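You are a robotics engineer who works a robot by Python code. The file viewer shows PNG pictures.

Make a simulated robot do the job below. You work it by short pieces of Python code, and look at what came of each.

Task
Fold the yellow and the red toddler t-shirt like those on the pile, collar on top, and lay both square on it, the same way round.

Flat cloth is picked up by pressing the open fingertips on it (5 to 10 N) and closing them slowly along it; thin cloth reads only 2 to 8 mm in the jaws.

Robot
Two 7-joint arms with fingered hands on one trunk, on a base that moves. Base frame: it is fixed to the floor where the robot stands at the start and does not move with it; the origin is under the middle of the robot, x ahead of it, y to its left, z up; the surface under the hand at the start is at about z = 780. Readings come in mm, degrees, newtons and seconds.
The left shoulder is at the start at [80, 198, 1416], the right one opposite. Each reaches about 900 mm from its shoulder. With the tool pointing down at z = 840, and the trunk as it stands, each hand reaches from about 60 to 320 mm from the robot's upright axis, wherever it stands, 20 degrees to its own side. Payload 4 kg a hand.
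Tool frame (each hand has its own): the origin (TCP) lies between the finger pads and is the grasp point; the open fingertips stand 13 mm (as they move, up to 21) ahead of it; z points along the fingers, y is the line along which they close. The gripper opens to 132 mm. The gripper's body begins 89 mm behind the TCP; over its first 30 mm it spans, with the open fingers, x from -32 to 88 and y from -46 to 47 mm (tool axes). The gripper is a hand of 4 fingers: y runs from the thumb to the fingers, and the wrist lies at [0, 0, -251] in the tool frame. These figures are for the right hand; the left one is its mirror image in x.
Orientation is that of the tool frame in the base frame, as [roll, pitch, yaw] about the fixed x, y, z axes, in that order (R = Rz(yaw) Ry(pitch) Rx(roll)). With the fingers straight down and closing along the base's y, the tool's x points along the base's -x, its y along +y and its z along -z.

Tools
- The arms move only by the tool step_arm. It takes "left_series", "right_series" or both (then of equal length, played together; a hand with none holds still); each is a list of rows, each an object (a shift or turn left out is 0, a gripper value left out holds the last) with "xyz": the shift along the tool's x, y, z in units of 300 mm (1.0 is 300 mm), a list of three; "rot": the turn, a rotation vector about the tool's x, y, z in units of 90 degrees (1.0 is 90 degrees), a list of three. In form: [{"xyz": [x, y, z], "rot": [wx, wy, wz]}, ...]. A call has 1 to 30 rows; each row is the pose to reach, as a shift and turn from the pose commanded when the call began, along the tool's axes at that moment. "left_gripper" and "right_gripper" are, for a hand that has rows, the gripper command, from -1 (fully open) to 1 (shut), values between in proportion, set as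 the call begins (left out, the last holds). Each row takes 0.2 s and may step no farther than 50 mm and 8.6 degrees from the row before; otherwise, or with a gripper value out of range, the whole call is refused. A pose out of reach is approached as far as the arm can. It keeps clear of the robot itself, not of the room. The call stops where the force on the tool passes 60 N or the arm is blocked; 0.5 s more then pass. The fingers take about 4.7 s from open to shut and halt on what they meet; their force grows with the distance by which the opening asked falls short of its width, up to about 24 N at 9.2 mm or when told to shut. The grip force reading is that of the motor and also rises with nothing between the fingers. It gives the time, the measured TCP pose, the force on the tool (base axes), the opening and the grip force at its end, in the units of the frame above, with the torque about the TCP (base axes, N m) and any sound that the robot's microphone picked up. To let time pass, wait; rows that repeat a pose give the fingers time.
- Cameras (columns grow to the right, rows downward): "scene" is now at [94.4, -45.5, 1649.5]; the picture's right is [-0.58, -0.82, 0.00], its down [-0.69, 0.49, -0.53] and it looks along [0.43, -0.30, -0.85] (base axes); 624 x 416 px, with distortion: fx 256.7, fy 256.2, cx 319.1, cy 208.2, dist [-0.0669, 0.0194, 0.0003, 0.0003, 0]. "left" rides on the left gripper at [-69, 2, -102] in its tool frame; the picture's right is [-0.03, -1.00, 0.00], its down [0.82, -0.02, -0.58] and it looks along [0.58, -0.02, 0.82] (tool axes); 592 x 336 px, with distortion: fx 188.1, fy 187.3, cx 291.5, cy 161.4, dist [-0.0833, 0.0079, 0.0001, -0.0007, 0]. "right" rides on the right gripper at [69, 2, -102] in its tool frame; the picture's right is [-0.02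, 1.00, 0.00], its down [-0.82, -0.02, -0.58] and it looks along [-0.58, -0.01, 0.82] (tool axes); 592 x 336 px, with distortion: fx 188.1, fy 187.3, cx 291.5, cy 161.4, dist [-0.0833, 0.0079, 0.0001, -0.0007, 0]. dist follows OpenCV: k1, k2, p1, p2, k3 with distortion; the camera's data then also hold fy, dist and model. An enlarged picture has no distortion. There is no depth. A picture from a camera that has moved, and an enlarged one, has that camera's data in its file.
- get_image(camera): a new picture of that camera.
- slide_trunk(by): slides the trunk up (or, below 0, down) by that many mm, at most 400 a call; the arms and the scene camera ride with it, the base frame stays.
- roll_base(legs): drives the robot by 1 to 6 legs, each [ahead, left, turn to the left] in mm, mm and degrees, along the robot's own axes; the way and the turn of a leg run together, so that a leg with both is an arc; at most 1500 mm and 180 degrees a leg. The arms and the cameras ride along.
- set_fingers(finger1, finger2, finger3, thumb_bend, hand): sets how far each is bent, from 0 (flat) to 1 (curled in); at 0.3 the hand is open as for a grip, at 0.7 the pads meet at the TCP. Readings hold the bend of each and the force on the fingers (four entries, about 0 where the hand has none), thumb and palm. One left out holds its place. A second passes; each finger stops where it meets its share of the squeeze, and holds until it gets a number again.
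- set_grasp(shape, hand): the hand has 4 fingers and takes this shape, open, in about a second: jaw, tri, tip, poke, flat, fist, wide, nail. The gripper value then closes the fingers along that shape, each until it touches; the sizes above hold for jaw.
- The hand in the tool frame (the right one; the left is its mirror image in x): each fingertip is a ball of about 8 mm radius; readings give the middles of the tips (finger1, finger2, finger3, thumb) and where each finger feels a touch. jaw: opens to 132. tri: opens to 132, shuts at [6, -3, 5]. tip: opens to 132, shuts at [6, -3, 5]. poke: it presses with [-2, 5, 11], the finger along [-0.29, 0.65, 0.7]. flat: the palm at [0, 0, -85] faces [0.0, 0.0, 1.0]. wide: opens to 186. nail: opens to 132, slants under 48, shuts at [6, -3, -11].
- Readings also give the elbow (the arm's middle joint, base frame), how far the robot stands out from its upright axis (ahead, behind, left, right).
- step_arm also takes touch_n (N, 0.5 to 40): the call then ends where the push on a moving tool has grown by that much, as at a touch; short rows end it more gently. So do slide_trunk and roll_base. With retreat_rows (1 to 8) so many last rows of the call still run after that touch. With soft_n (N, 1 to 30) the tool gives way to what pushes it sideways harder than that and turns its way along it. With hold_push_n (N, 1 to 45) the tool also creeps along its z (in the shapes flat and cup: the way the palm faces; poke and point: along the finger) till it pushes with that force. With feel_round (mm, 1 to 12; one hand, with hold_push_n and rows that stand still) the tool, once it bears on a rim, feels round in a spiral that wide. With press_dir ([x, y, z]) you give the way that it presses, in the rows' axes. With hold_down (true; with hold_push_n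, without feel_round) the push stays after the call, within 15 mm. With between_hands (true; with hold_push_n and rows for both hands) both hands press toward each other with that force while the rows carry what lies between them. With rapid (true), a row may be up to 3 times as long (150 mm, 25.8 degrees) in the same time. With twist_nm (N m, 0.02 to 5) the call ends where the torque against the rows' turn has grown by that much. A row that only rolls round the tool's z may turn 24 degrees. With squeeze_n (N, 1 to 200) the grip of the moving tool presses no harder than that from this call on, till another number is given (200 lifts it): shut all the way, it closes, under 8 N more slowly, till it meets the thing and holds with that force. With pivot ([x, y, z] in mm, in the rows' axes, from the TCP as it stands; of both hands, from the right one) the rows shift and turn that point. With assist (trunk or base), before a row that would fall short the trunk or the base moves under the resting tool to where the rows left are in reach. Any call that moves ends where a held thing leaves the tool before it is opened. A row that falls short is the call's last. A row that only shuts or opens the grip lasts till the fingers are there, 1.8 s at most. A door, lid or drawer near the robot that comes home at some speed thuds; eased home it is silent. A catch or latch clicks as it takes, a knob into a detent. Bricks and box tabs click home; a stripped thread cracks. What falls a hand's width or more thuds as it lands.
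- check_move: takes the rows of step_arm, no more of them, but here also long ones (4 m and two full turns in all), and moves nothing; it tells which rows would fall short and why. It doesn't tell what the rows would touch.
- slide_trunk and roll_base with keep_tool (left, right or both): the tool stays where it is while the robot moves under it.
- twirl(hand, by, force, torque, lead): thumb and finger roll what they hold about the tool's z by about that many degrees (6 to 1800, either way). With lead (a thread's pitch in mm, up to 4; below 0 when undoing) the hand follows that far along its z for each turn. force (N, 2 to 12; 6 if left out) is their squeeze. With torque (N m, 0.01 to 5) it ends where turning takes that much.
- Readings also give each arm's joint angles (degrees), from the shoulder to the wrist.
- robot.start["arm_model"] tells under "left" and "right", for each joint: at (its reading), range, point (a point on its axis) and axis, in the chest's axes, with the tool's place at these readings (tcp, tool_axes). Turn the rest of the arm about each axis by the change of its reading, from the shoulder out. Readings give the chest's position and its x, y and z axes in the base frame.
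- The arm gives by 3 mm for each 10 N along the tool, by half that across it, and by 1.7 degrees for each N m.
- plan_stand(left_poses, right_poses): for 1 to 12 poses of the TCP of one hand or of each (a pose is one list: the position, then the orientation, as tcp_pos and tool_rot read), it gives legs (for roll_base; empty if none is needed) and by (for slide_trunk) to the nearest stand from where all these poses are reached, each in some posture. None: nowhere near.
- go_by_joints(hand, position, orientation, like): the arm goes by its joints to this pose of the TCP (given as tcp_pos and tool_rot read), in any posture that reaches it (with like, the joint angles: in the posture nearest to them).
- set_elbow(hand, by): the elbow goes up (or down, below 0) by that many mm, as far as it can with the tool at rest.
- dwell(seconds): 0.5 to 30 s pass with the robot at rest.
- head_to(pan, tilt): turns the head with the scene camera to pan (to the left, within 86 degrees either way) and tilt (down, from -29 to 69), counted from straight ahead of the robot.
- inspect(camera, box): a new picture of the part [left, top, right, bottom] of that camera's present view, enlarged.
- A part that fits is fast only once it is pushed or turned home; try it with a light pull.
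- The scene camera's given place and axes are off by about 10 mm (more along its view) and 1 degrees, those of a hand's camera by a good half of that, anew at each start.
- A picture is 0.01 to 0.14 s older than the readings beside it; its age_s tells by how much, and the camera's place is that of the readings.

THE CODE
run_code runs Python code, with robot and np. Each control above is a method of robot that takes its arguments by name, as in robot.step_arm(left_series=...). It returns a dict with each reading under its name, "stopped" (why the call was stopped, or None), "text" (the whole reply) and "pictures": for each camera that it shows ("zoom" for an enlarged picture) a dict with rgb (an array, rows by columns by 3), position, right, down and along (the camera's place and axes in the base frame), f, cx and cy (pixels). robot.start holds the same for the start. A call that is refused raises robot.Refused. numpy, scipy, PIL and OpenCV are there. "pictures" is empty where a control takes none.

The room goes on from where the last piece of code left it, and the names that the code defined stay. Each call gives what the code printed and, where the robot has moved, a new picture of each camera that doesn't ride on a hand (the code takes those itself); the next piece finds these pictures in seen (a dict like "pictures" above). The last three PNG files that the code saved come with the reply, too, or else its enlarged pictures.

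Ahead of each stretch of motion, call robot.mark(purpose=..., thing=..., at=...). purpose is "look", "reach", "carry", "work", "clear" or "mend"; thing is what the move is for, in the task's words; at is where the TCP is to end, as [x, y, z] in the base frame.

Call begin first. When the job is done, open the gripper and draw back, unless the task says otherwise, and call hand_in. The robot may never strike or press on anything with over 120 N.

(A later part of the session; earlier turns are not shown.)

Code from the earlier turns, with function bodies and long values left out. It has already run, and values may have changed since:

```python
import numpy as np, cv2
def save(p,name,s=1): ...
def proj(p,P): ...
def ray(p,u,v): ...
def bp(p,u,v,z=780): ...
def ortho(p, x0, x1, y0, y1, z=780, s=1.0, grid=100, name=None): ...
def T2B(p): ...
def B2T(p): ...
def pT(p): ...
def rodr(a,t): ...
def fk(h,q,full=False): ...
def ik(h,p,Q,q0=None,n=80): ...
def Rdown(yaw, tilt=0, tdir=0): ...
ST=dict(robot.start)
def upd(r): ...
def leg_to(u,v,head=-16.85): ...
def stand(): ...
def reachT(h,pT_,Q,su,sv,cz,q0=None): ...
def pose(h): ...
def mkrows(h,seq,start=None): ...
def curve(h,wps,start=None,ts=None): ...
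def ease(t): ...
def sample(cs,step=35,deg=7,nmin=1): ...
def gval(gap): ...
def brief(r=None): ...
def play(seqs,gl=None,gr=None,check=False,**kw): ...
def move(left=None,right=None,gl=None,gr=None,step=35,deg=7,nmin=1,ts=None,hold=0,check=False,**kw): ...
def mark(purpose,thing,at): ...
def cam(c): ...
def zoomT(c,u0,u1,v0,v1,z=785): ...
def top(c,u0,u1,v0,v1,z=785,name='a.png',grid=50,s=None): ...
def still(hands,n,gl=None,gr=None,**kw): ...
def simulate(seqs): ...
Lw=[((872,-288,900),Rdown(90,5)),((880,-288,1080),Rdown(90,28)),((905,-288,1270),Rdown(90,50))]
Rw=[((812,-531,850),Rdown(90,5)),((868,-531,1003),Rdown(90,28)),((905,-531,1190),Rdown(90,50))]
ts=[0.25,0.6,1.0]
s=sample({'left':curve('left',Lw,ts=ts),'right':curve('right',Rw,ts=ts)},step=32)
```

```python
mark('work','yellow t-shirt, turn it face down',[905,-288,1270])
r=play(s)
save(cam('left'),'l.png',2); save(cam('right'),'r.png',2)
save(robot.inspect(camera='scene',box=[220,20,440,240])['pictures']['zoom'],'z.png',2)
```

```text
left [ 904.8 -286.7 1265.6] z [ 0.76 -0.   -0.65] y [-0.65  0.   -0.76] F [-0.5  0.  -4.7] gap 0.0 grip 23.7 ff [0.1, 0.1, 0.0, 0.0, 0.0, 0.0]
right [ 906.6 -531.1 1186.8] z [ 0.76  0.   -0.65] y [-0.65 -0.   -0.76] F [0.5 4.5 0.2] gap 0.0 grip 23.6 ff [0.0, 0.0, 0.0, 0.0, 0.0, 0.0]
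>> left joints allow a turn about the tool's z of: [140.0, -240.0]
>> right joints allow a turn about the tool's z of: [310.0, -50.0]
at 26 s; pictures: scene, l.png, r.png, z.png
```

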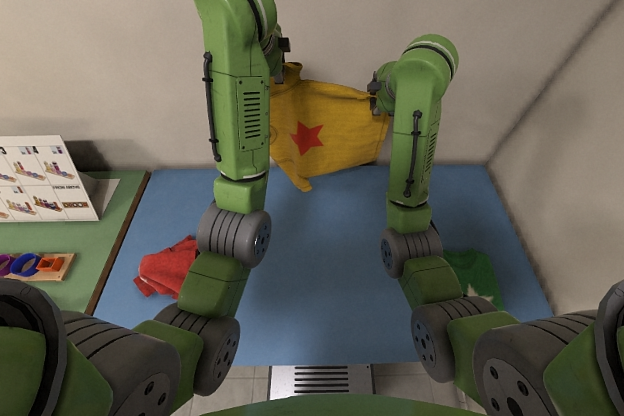

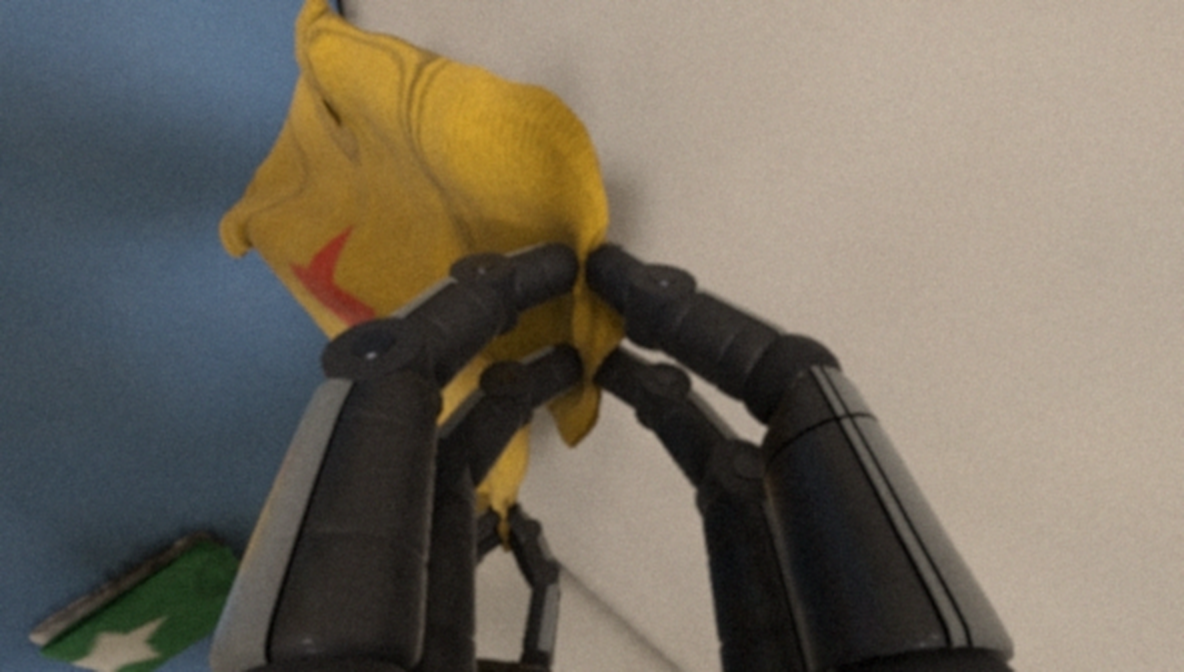

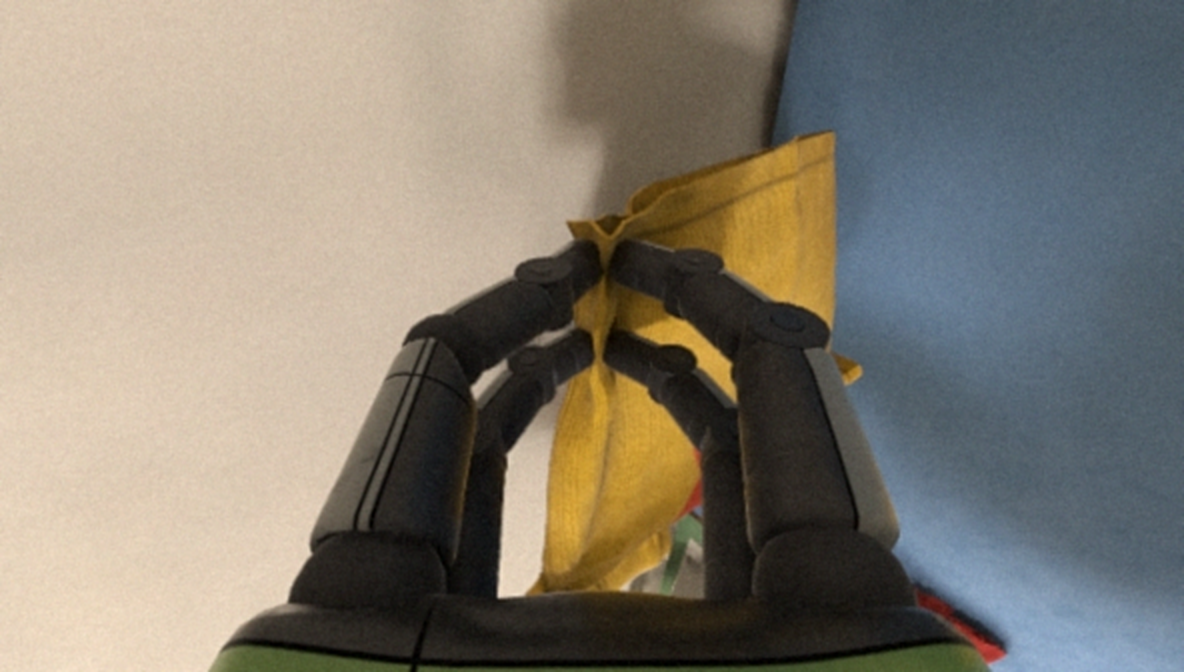

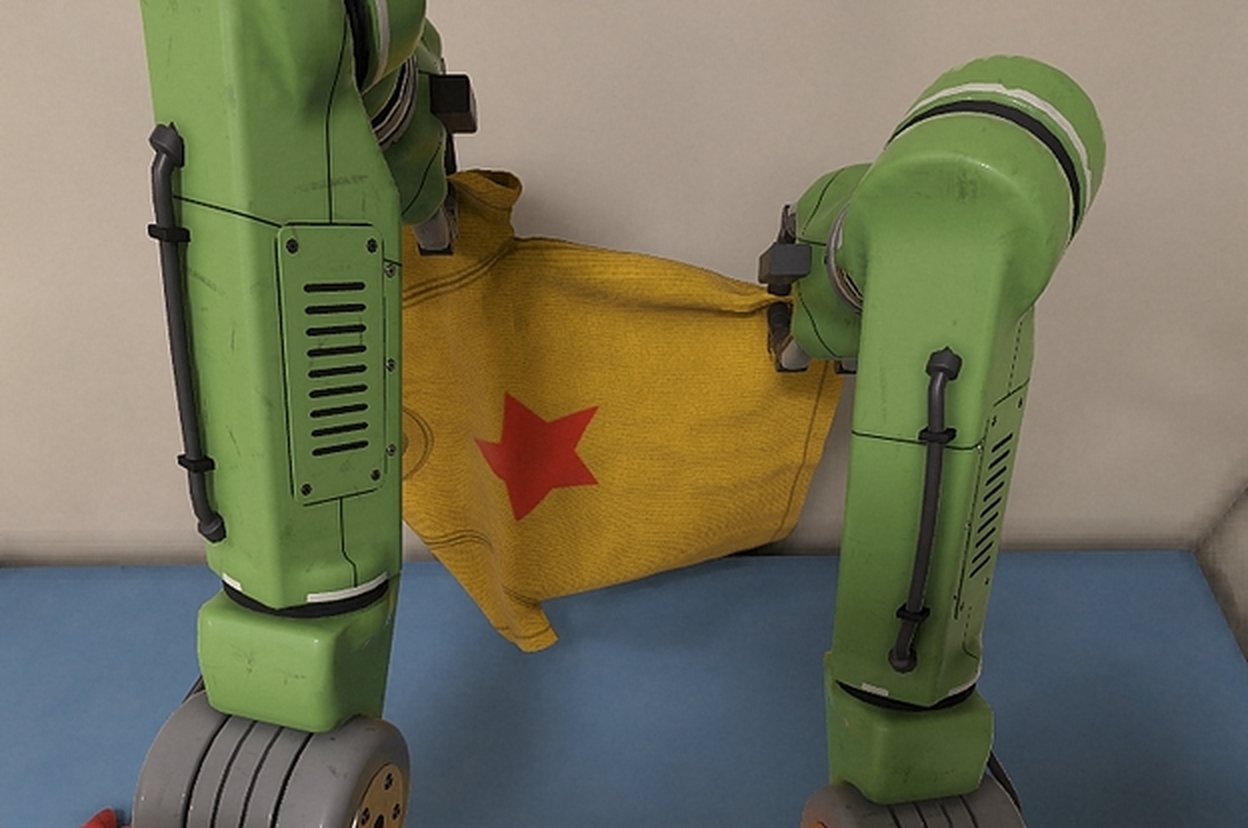

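```python
def tri(*obs):
    A=np.zeros((3,3));b=np.zeros(3);rs=[]
    for p,u,v in obs:
        p=pT(p); d=ray(p,u,v); d/=np.linalg.norm(d); M=np.eye(3)-np.outer(d,d); A+=M;b+=M@p['position']; rs.append((M,p['position']))
    X=np.linalg.solve(A,b); return X.round(1),[round(float(np.linalg.norm(M@(X-o))),1) for M,o in rs]
Zs=robot.inspect(camera='scene',box=[220,20,440,240])['pictures']['zoom']; L=cam('left'); R=cam('right')
print('tip',tri((Zs,265,326),(L,111,115),(R,431,187)))
print('hem low',tri((Zs,392,271),(R,417,66)))
print('armpit',tri((Zs,271,300),(R,417,176)))
save(robot.inspect(camera='left',box=[80,0,230,170])['pictures']['zoom'],'z.png',2)
save(robot.inspect(camera='right',box=[370,130,470,230])['pictures']['zoom'],'z2.png',1.5)
```

```text
tip (array([ 849.4, -341. ,  866.9]), [2.0, 2.2, 2.4])
hem low (array([ 930.7, -563.5,  921.4]), [3.2, 3.2])
armpit (array([ 886.1, -354.6,  884.2]), [7.0, 7.0])
at 26 s; pictures: z.png, z2.png
```

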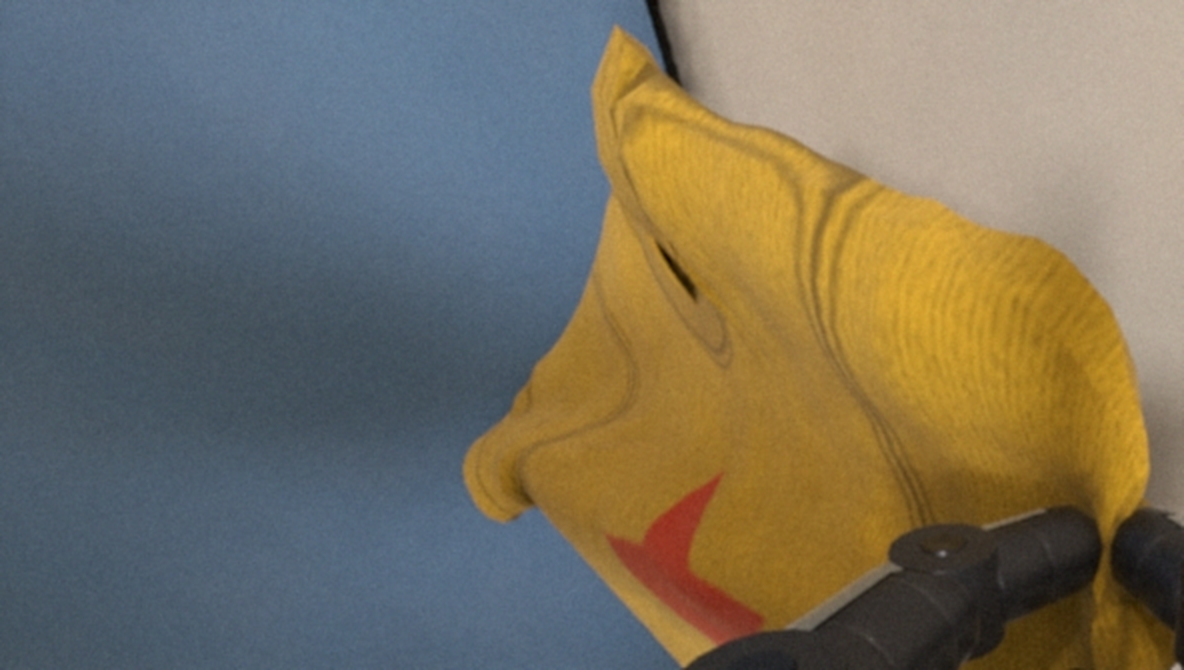

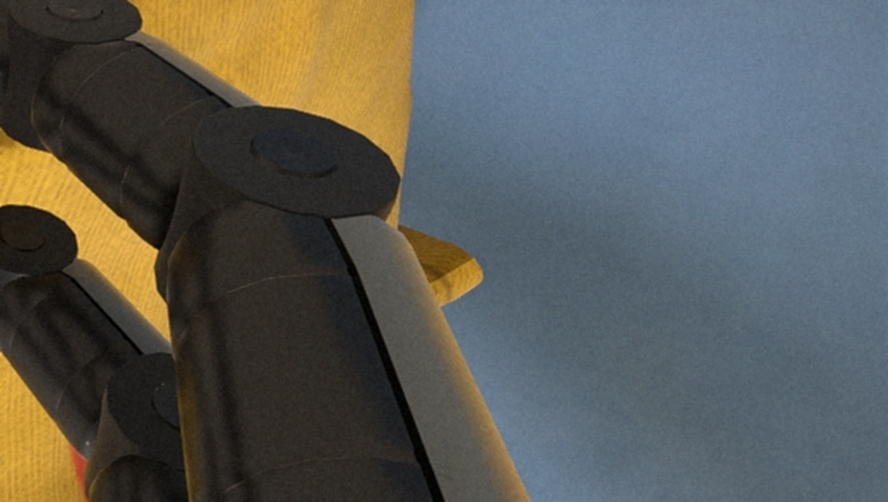

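```python
Lw=[((895,-288,1205),Rdown(90,48)),((775,-288,1135),Rdown(90,38)),((600,-288,990),Rdown(90,18)),((462,-288,868),Rdown(90,0))]
Rw=[((897,-531,1125),Rdown(90,48)),((785,-531,1056),Rdown(90,38)),((632,-531,917),Rdown(90,18)),((520,-531,814),Rdown(90,0))]
ts=[0.12,0.34,0.7,1.0]
s=sample({'left':curve('left',Lw,ts=ts),'right':curve('right',Rw,ts=ts)},step=30)
print(len(s['left'])); simulate(s); play(s,check=True)
print([round(np.linalg.norm(a[0]-b[0])) for a,b in zip(s['left'],s['right'])])
```

```text
28
left worst 0.3 min [-39. -54.  40.  70. 104. 129. -48.] max [-15.  17.  81. 126. 122. 154. -22.]
right worst 0.5 min [ -15.  -39.   26.   99.   38. -145. -132.] max [  -8.   19.   40.  125.   53. -125. -112.]
every row is in reach
left fingertips at the last pose, as now bent (base frame): [[352.0, -389.0, 862.0], [344.0, -424.0, 863.0], [358.0, -428.0, 862.0], [367.0, -393.0, 862.0]]
right fingertips at the last pose, as now bent (base frame): [[326.0, -672.0, 809.0], [338.0, -638.0, 809.0], [354.0, -643.0, 808.0], [340.0, -676.0, 808.0]]
[257, 256, 256, 256, 256, 256, 256, 256, 256, 256, 256, 256, 256, 256, 256, 256, 256, 256, 256, 256, 256, 255, 255, 255, 255, 255, 256, 256]
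at 26 s; pictures: scene
```

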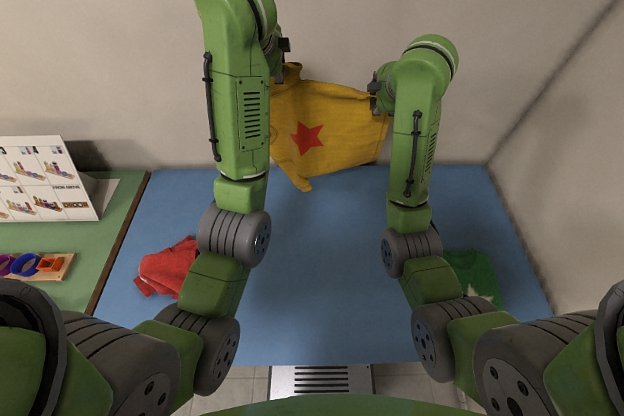

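```python
mark('work','yellow t-shirt, lay it face down',[462,-288,868])
r=play(s)
top('scene',380,980,-680,-80,z=784,name='a.png')
save(cam('left'),'l.png',2); save(cam('right'),'r.png',2)
```

```text
left [ 461.8 -288.1  868.4] z [ 0. -0. -1.] y [-1. -0. -0.] F [-1.7 -0.3 -1.4] gap 0.0 grip 23.4 ff [0.1, 0.0, 0.0, 0.0, 0.0, 0.0]
right [ 520.  -531.   813.6] z [-0. -0. -1.] y [-1. -0.  0.] F [0.3 1.4 0.6] gap 0.0 grip 23.7 ff [0.0, 0.0, 0.0, 0.0, 0.0, 0.0]
>> left joints allow a turn about the tool's z of: [160.0, -200.0]
>> right joints allow a turn about the tool's z of: [290.0, -60.0]
at 33 s; pictures: scene, a.png, l.png, r.png
```

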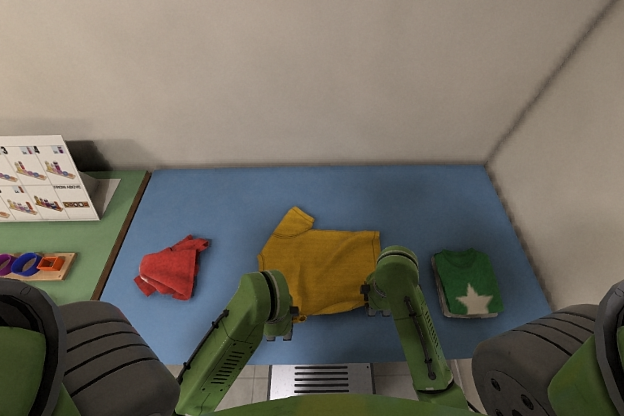

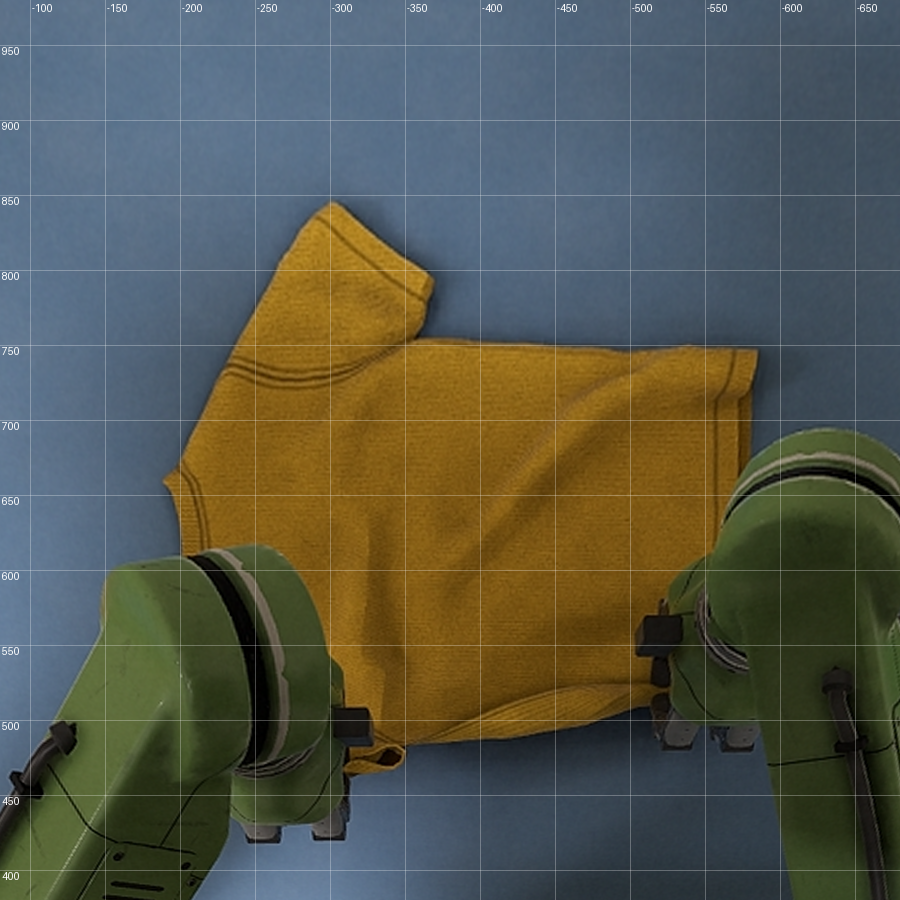

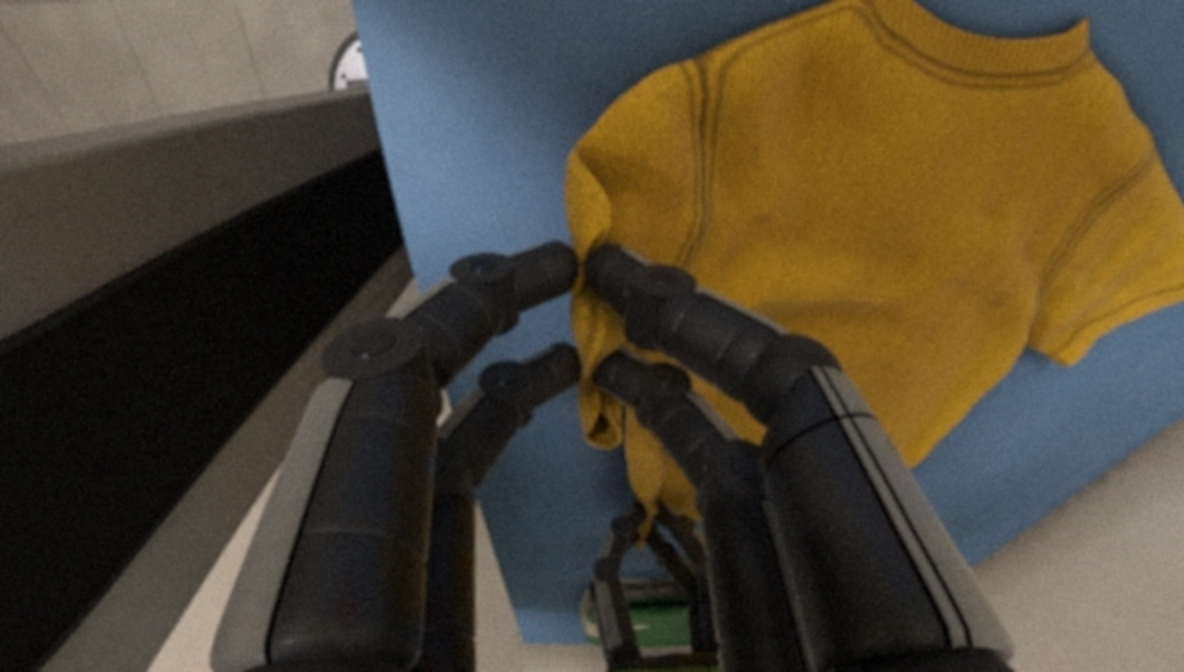

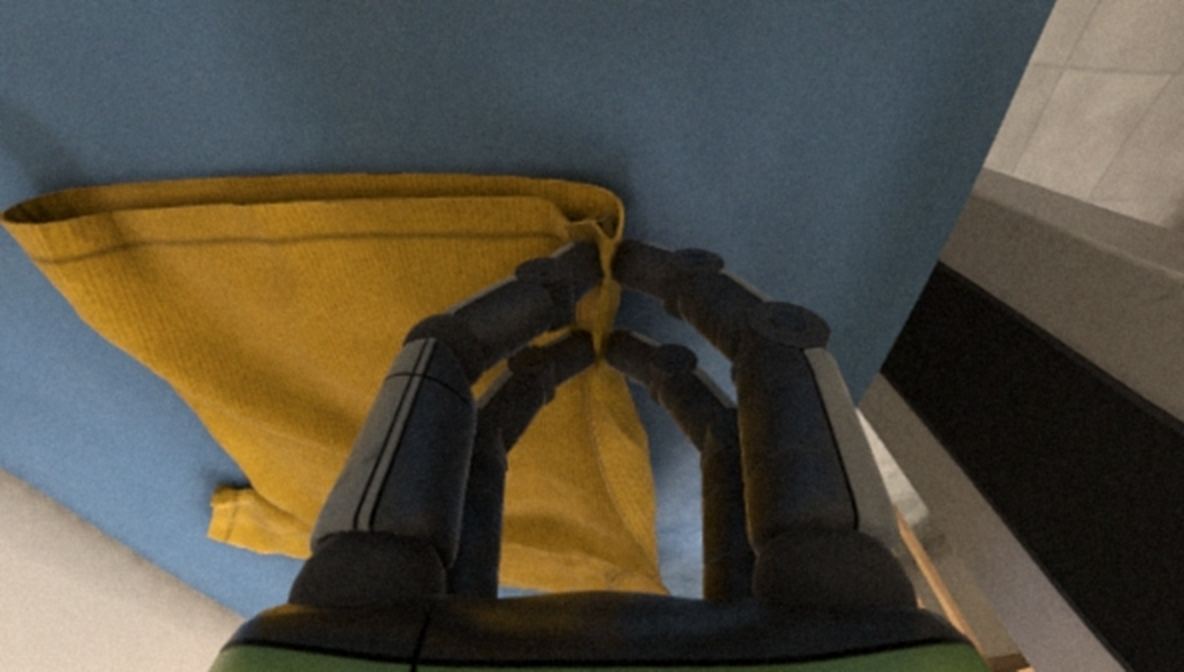

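```python
mark('work','yellow t-shirt, fold near side',[634,-295,812])
Lw=[((515,-290,888),None),((590,-293,868),None),((632,-295,828),None),((634,-295,812),None)]
Rw=[((526,-531,828),None),((543,-532,833),None),((555,-532,820),None),((556,-532,807),None)]
r=move(left=Lw,right=Rw,ts=[0.28,0.6,0.87,1.0],step=20)
top('scene',380,980,-680,-80,z=784,name='a.png')
save(cam('left'),'l.png',2); save(cam('right'),'r.png',2)
```

```text
left [ 634.2 -295.5  811.7] z [ 0. -0. -1.] y [-1. -0. -0.] F [-0.2 -0.4 -0.3] gap 0.0 grip 24.4 ff [0.1, 0.0, 0.0, 0.0, 0.1, 0.1]
right [ 556.7 -532.   807.3] z [-0. -0. -1.] y [-1. -0.  0.] F [-0.3  1.1  0.4] gap 0.0 grip 24.3 ff [0.1, 0.1, 0.1, 0.0, 0.0, 0.0]
>> left joints allow a turn about the tool's z of: [150.0, -210.0]
>> right joints allow a turn about the tool's z of: [300.0, -60.0]
at 38 s; pictures: scene, a.png, l.png, r.png
```

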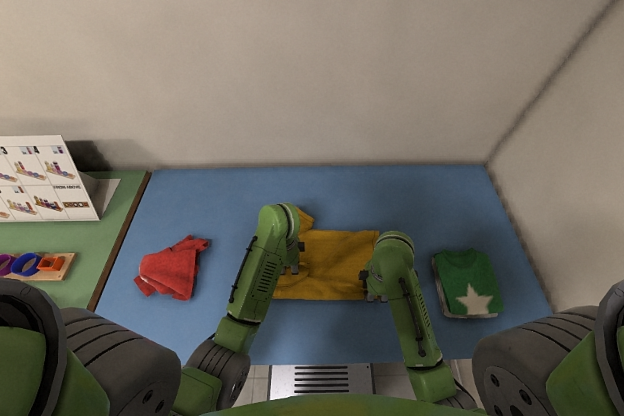

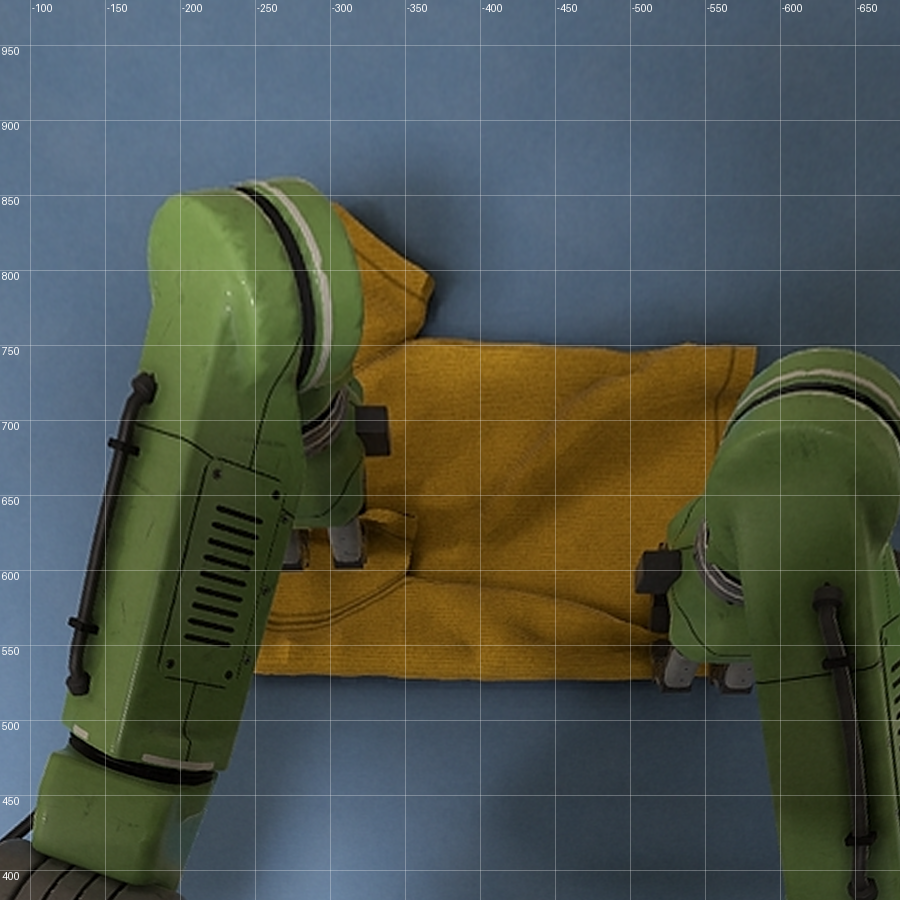

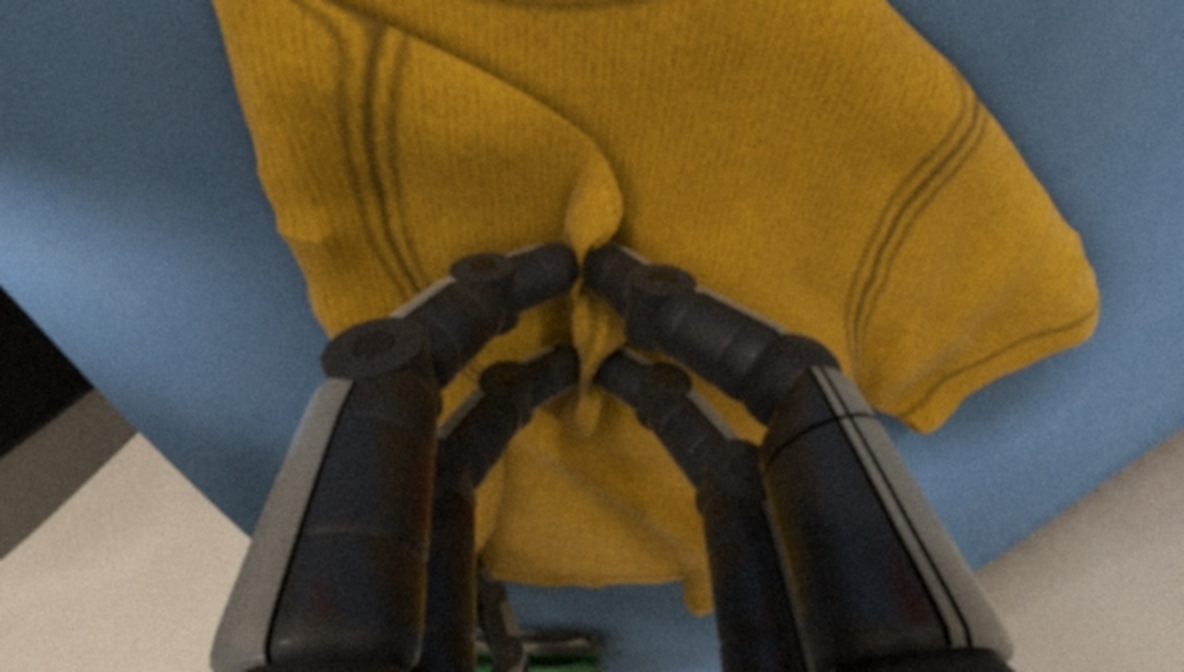

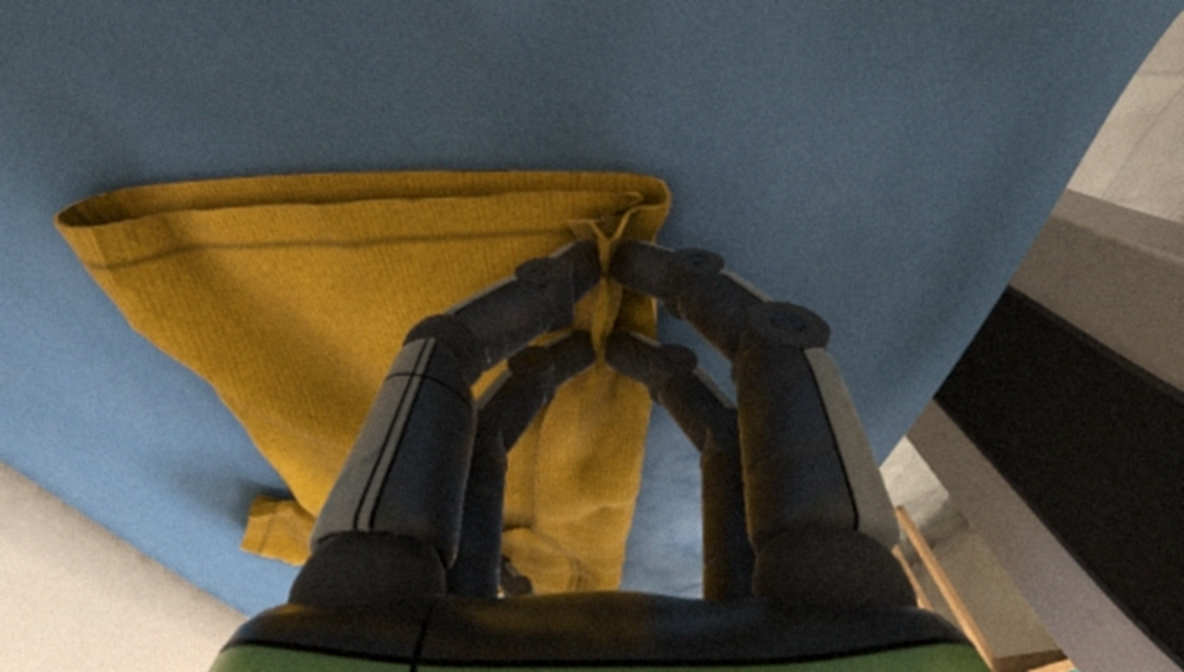

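```python
mark('clear','yellow t-shirt, near flap',[646,-295,815])
r=move(left=[((646,-295,814),None)],right=[((567,-532,808),None)],gl=32,gr=32,nmin=6)
save(cam('right'),'r0.png',2)
mark('reach','yellow t-shirt, far sleeve and hem corner',[808,-315,850])
r=move(left=[((660,-296,850),Rdown(87)),((808,-315,852),Rdown(58))],right=[((578,-532,846),None),((736,-540,850),None)],ts=[0.22,1.0],step=32)
top('scene',380,980,-680,-80,z=784,name='a.png')
top('left',660,900,-420,-200,name='l.png'); top('right',500,820,-640,-380,name='r.png');
```

```text
left [ 645.8 -294.1  814.2] z [ 0. -0. -1.] y [-1. -0. -0.] F [-0.8 -1.8  0. ] gap 32.8 grip 0.0 ff [0.0, 0.0, 0.1, 0.0, 0.1, 0.0]
right [ 566.6 -531.8  808.6] z [-0. -0. -1.] y [-1. -0.  0.] F [-1.1  0.4  0.7] gap 31.9 grip 0.1 ff [0.1, 0.1, 0.0, 0.1, 0.0, 0.0]
>> left joints allow a turn about the tool's z of: [150.0, -210.0]
>> right joints allow a turn about the tool's z of: [300.0, -60.0]
left [ 808.  -315.4  852.8] z [-0.    0.01 -1.  ] y [-0.85  0.53  0.  ] F [-0.9  1.1 -2.1] gap 32.8 grip 0.0 ff [0.0, 0.1, 0.1, 0.0, 0.0, 0.1]
right [ 734.6 -540.9  850.3] z [-0.  0. -1.] y [-1.  0.  0.] F [-0.4  1.4 -1. ] gap 31.9 grip 0.0 ff [0.0, 0.1, 0.1, 0.0, 0.1, 0.0]
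>> left joints allow a turn about the tool's z of: [110.0, -240.0]
>> right joints allow a turn about the tool's z of: [310.0, -70.0]
at 42 s; pictures: scene, a.png, l.png, r.png
```

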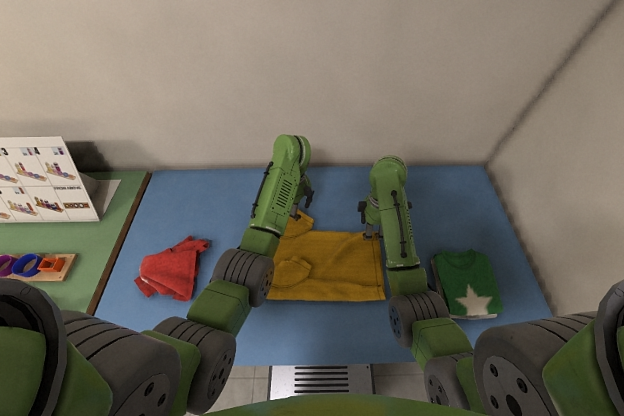

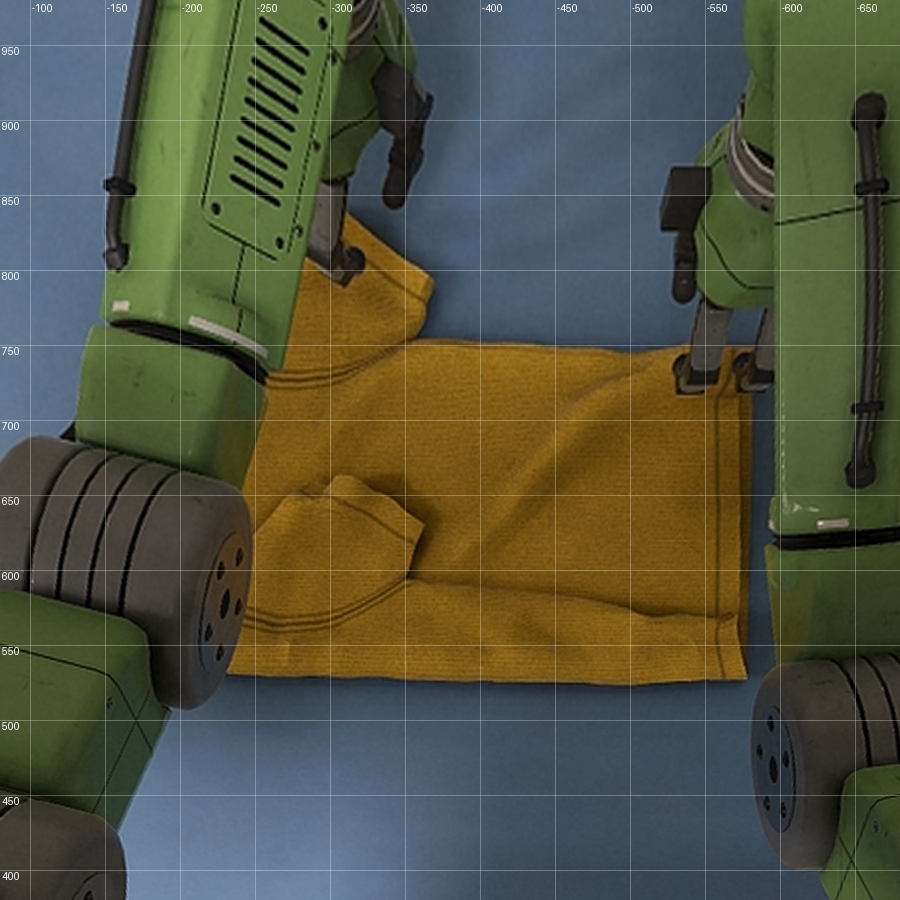

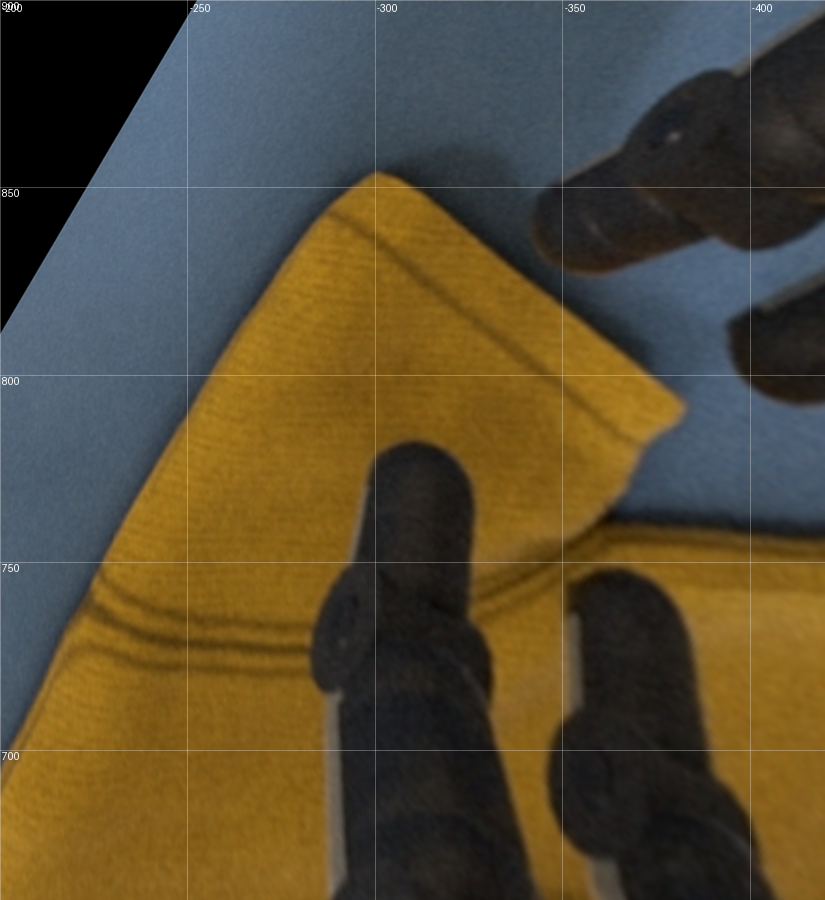

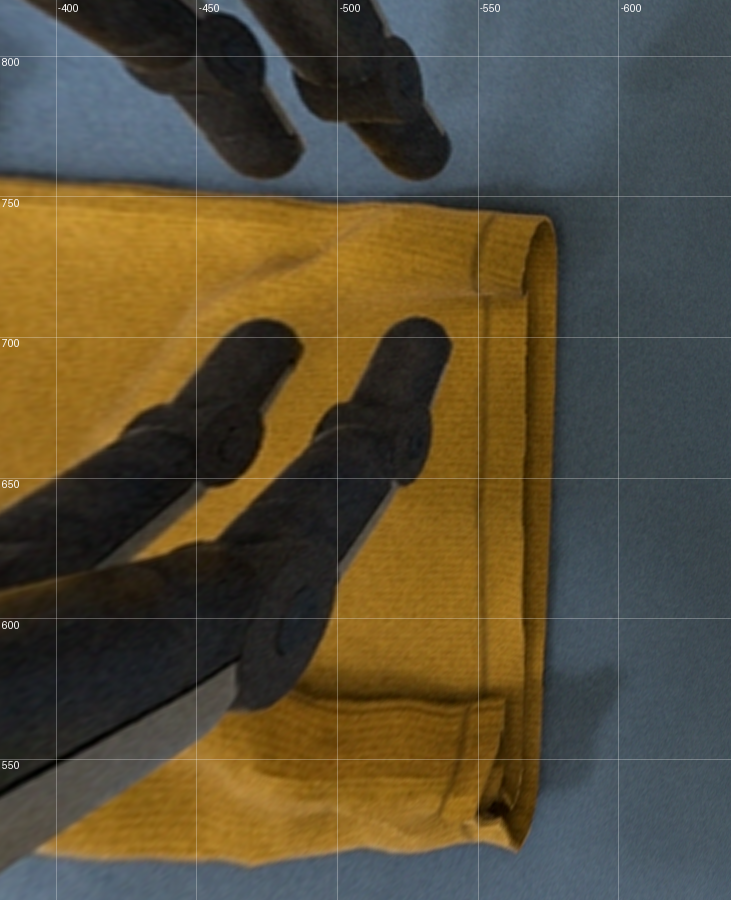

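```python
def pinch(hands,shift=None,n=9,push=7,gap0=32):
    # shift: dict hand -> vector (table frame) travelled while the fingers close
    r=still(hands,4,hold_push_n=push)
    nc=max(1,int(round(gap0/28/0.2)))
    args={}
    for h in hands:
        p,Q=pose(h); d=np.zeros(3) if shift is None else np.array(shift[h],float)
        args[h+'_series']=mkrows(h,[(p+d*min(1,(i+1)/nc),Q) for i in range(max(n,nc+3))]); args[h+'_gripper']=1.0
    r=upd(robot.step_arm(**args,hold_push_n=push)); brief(r); return r
mark('reach','yellow t-shirt, far sleeve and hem corner',[809,-316,795])
r=move(left=[((809,-316,799),Rdown(53))],right=[((733,-540,799),Rdown(89))],step=20)
save(cam('left'),'l0.png',2); save(cam('right'),'r0.png',2)
```

```text
left [ 809.1 -316.9  797.8] z [-0.   -0.01 -1.  ] y [-0.8  0.6 -0. ] F [-0.8 -1.4 -1.4] gap 32.8 grip 0.0 ff [0.0, 0.0, 0.0, 0.0, 0.0, 0.0]
right [ 734.  -539.8  798.4] z [ 0. -0. -1.] y [-1.    0.02 -0.  ] F [-0.5  1.   1. ] gap 31.9 grip 0.0 ff [0.0, 0.1, 0.0, 0.0, 0.0, 0.0]
>> left joints allow a turn about the tool's z of: [110.0, -230.0]
>> right joints allow a turn about the tool's z of: [310.0, -50.0]
at 44 s; pictures: scene, l0.png, r0.png
```

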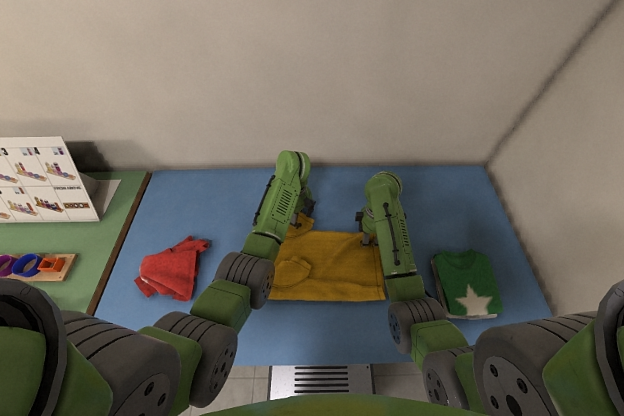

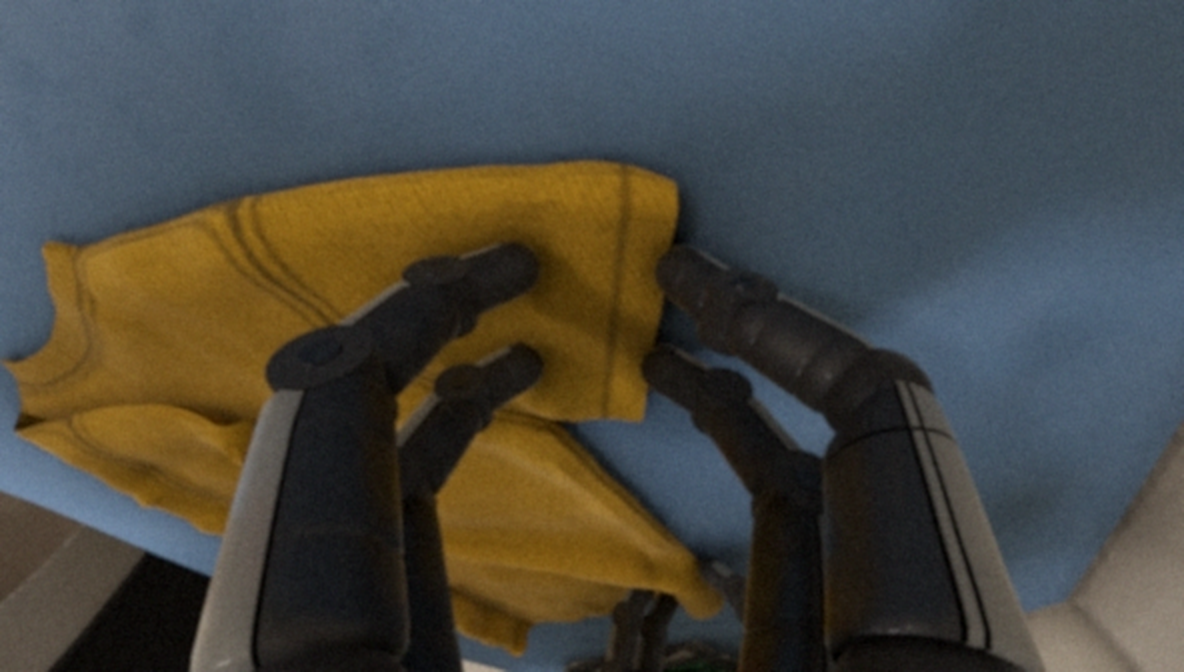

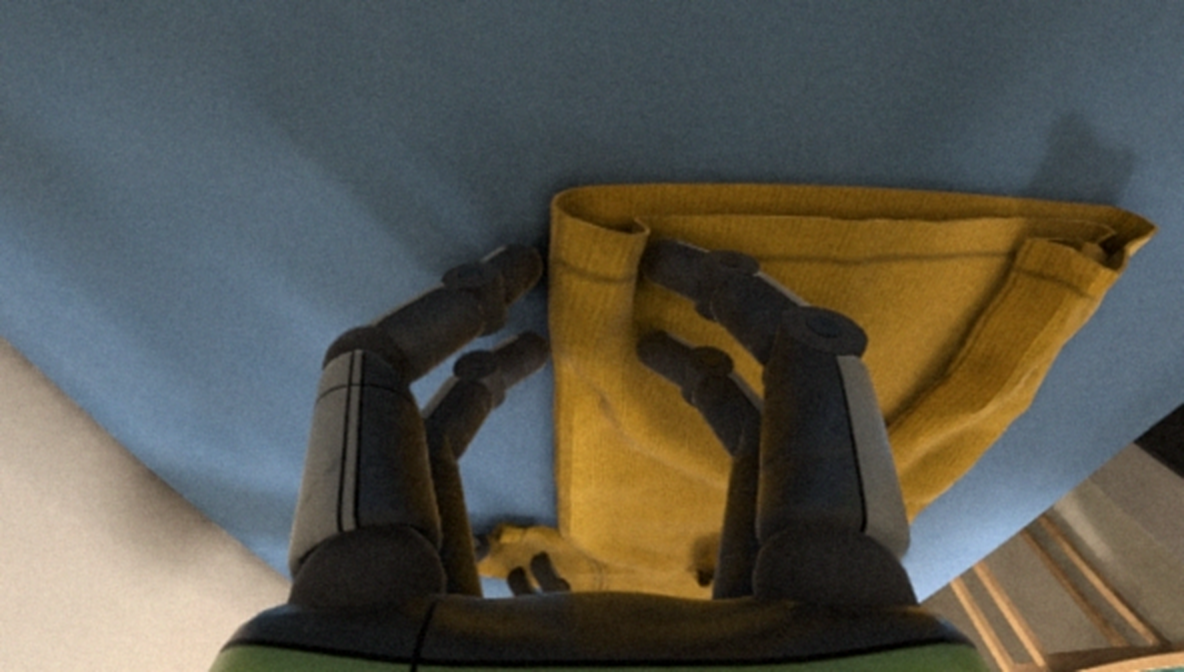

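```python
r=pinch(['left','right'],{'left':[-10,7.5,0],'right':[-12,0,0]})
save(cam('left'),'l.png',2); save(cam('right'),'r.png',2)
top('scene',380,980,-680,-80,z=784,name='a.png');
```

```text
left [ 808.9 -316.6  795.4] z [-0. -0. -1.] y [-0.8   0.61  0.  ] F [-1.9 -1.6  9.1] gap 32.2 grip 0.1 ff [0.0, 0.1, 0.1, 0.0, 0.1, 0.1]
right [ 733.6 -539.9  795.2] z [ 0. -0. -1.] y [-1.    0.02 -0.  ] F [-2.2  3.3  6.9] gap 32.2 grip 0.0 ff [0.0, 0.1, 0.0, 0.1, 0.0, 0.1]
>> left joints allow a turn about the tool's z of: [110.0, -230.0]
>> right joints allow a turn about the tool's z of: [310.0, -50.0]
left [ 800.1 -309.6  796.2] z [ 0.   -0.01 -1.  ] y [-0.8   0.61 -0.01] F [-0.2 -3.1  4.5] gap 0.0 grip 24.5 ff [0.0, 0.0, 0.1, 0.0, 0.0, 0.1]
right [ 722.4 -539.8  795.4] z [ 0. -0. -1.] y [-1.    0.02 -0.  ] F [0.4 1.5 4.7] gap 0.0 grip 23.5 ff [0.1, 0.0, 0.0, 0.1, 0.1, 0.1]
>> left joints allow a turn about the tool's z of: [110.0, -240.0]
>> right joints allow a turn about the tool's z of: [310.0, -50.0]
at 48 s; pictures: scene, l.png, r.png, a.png
```

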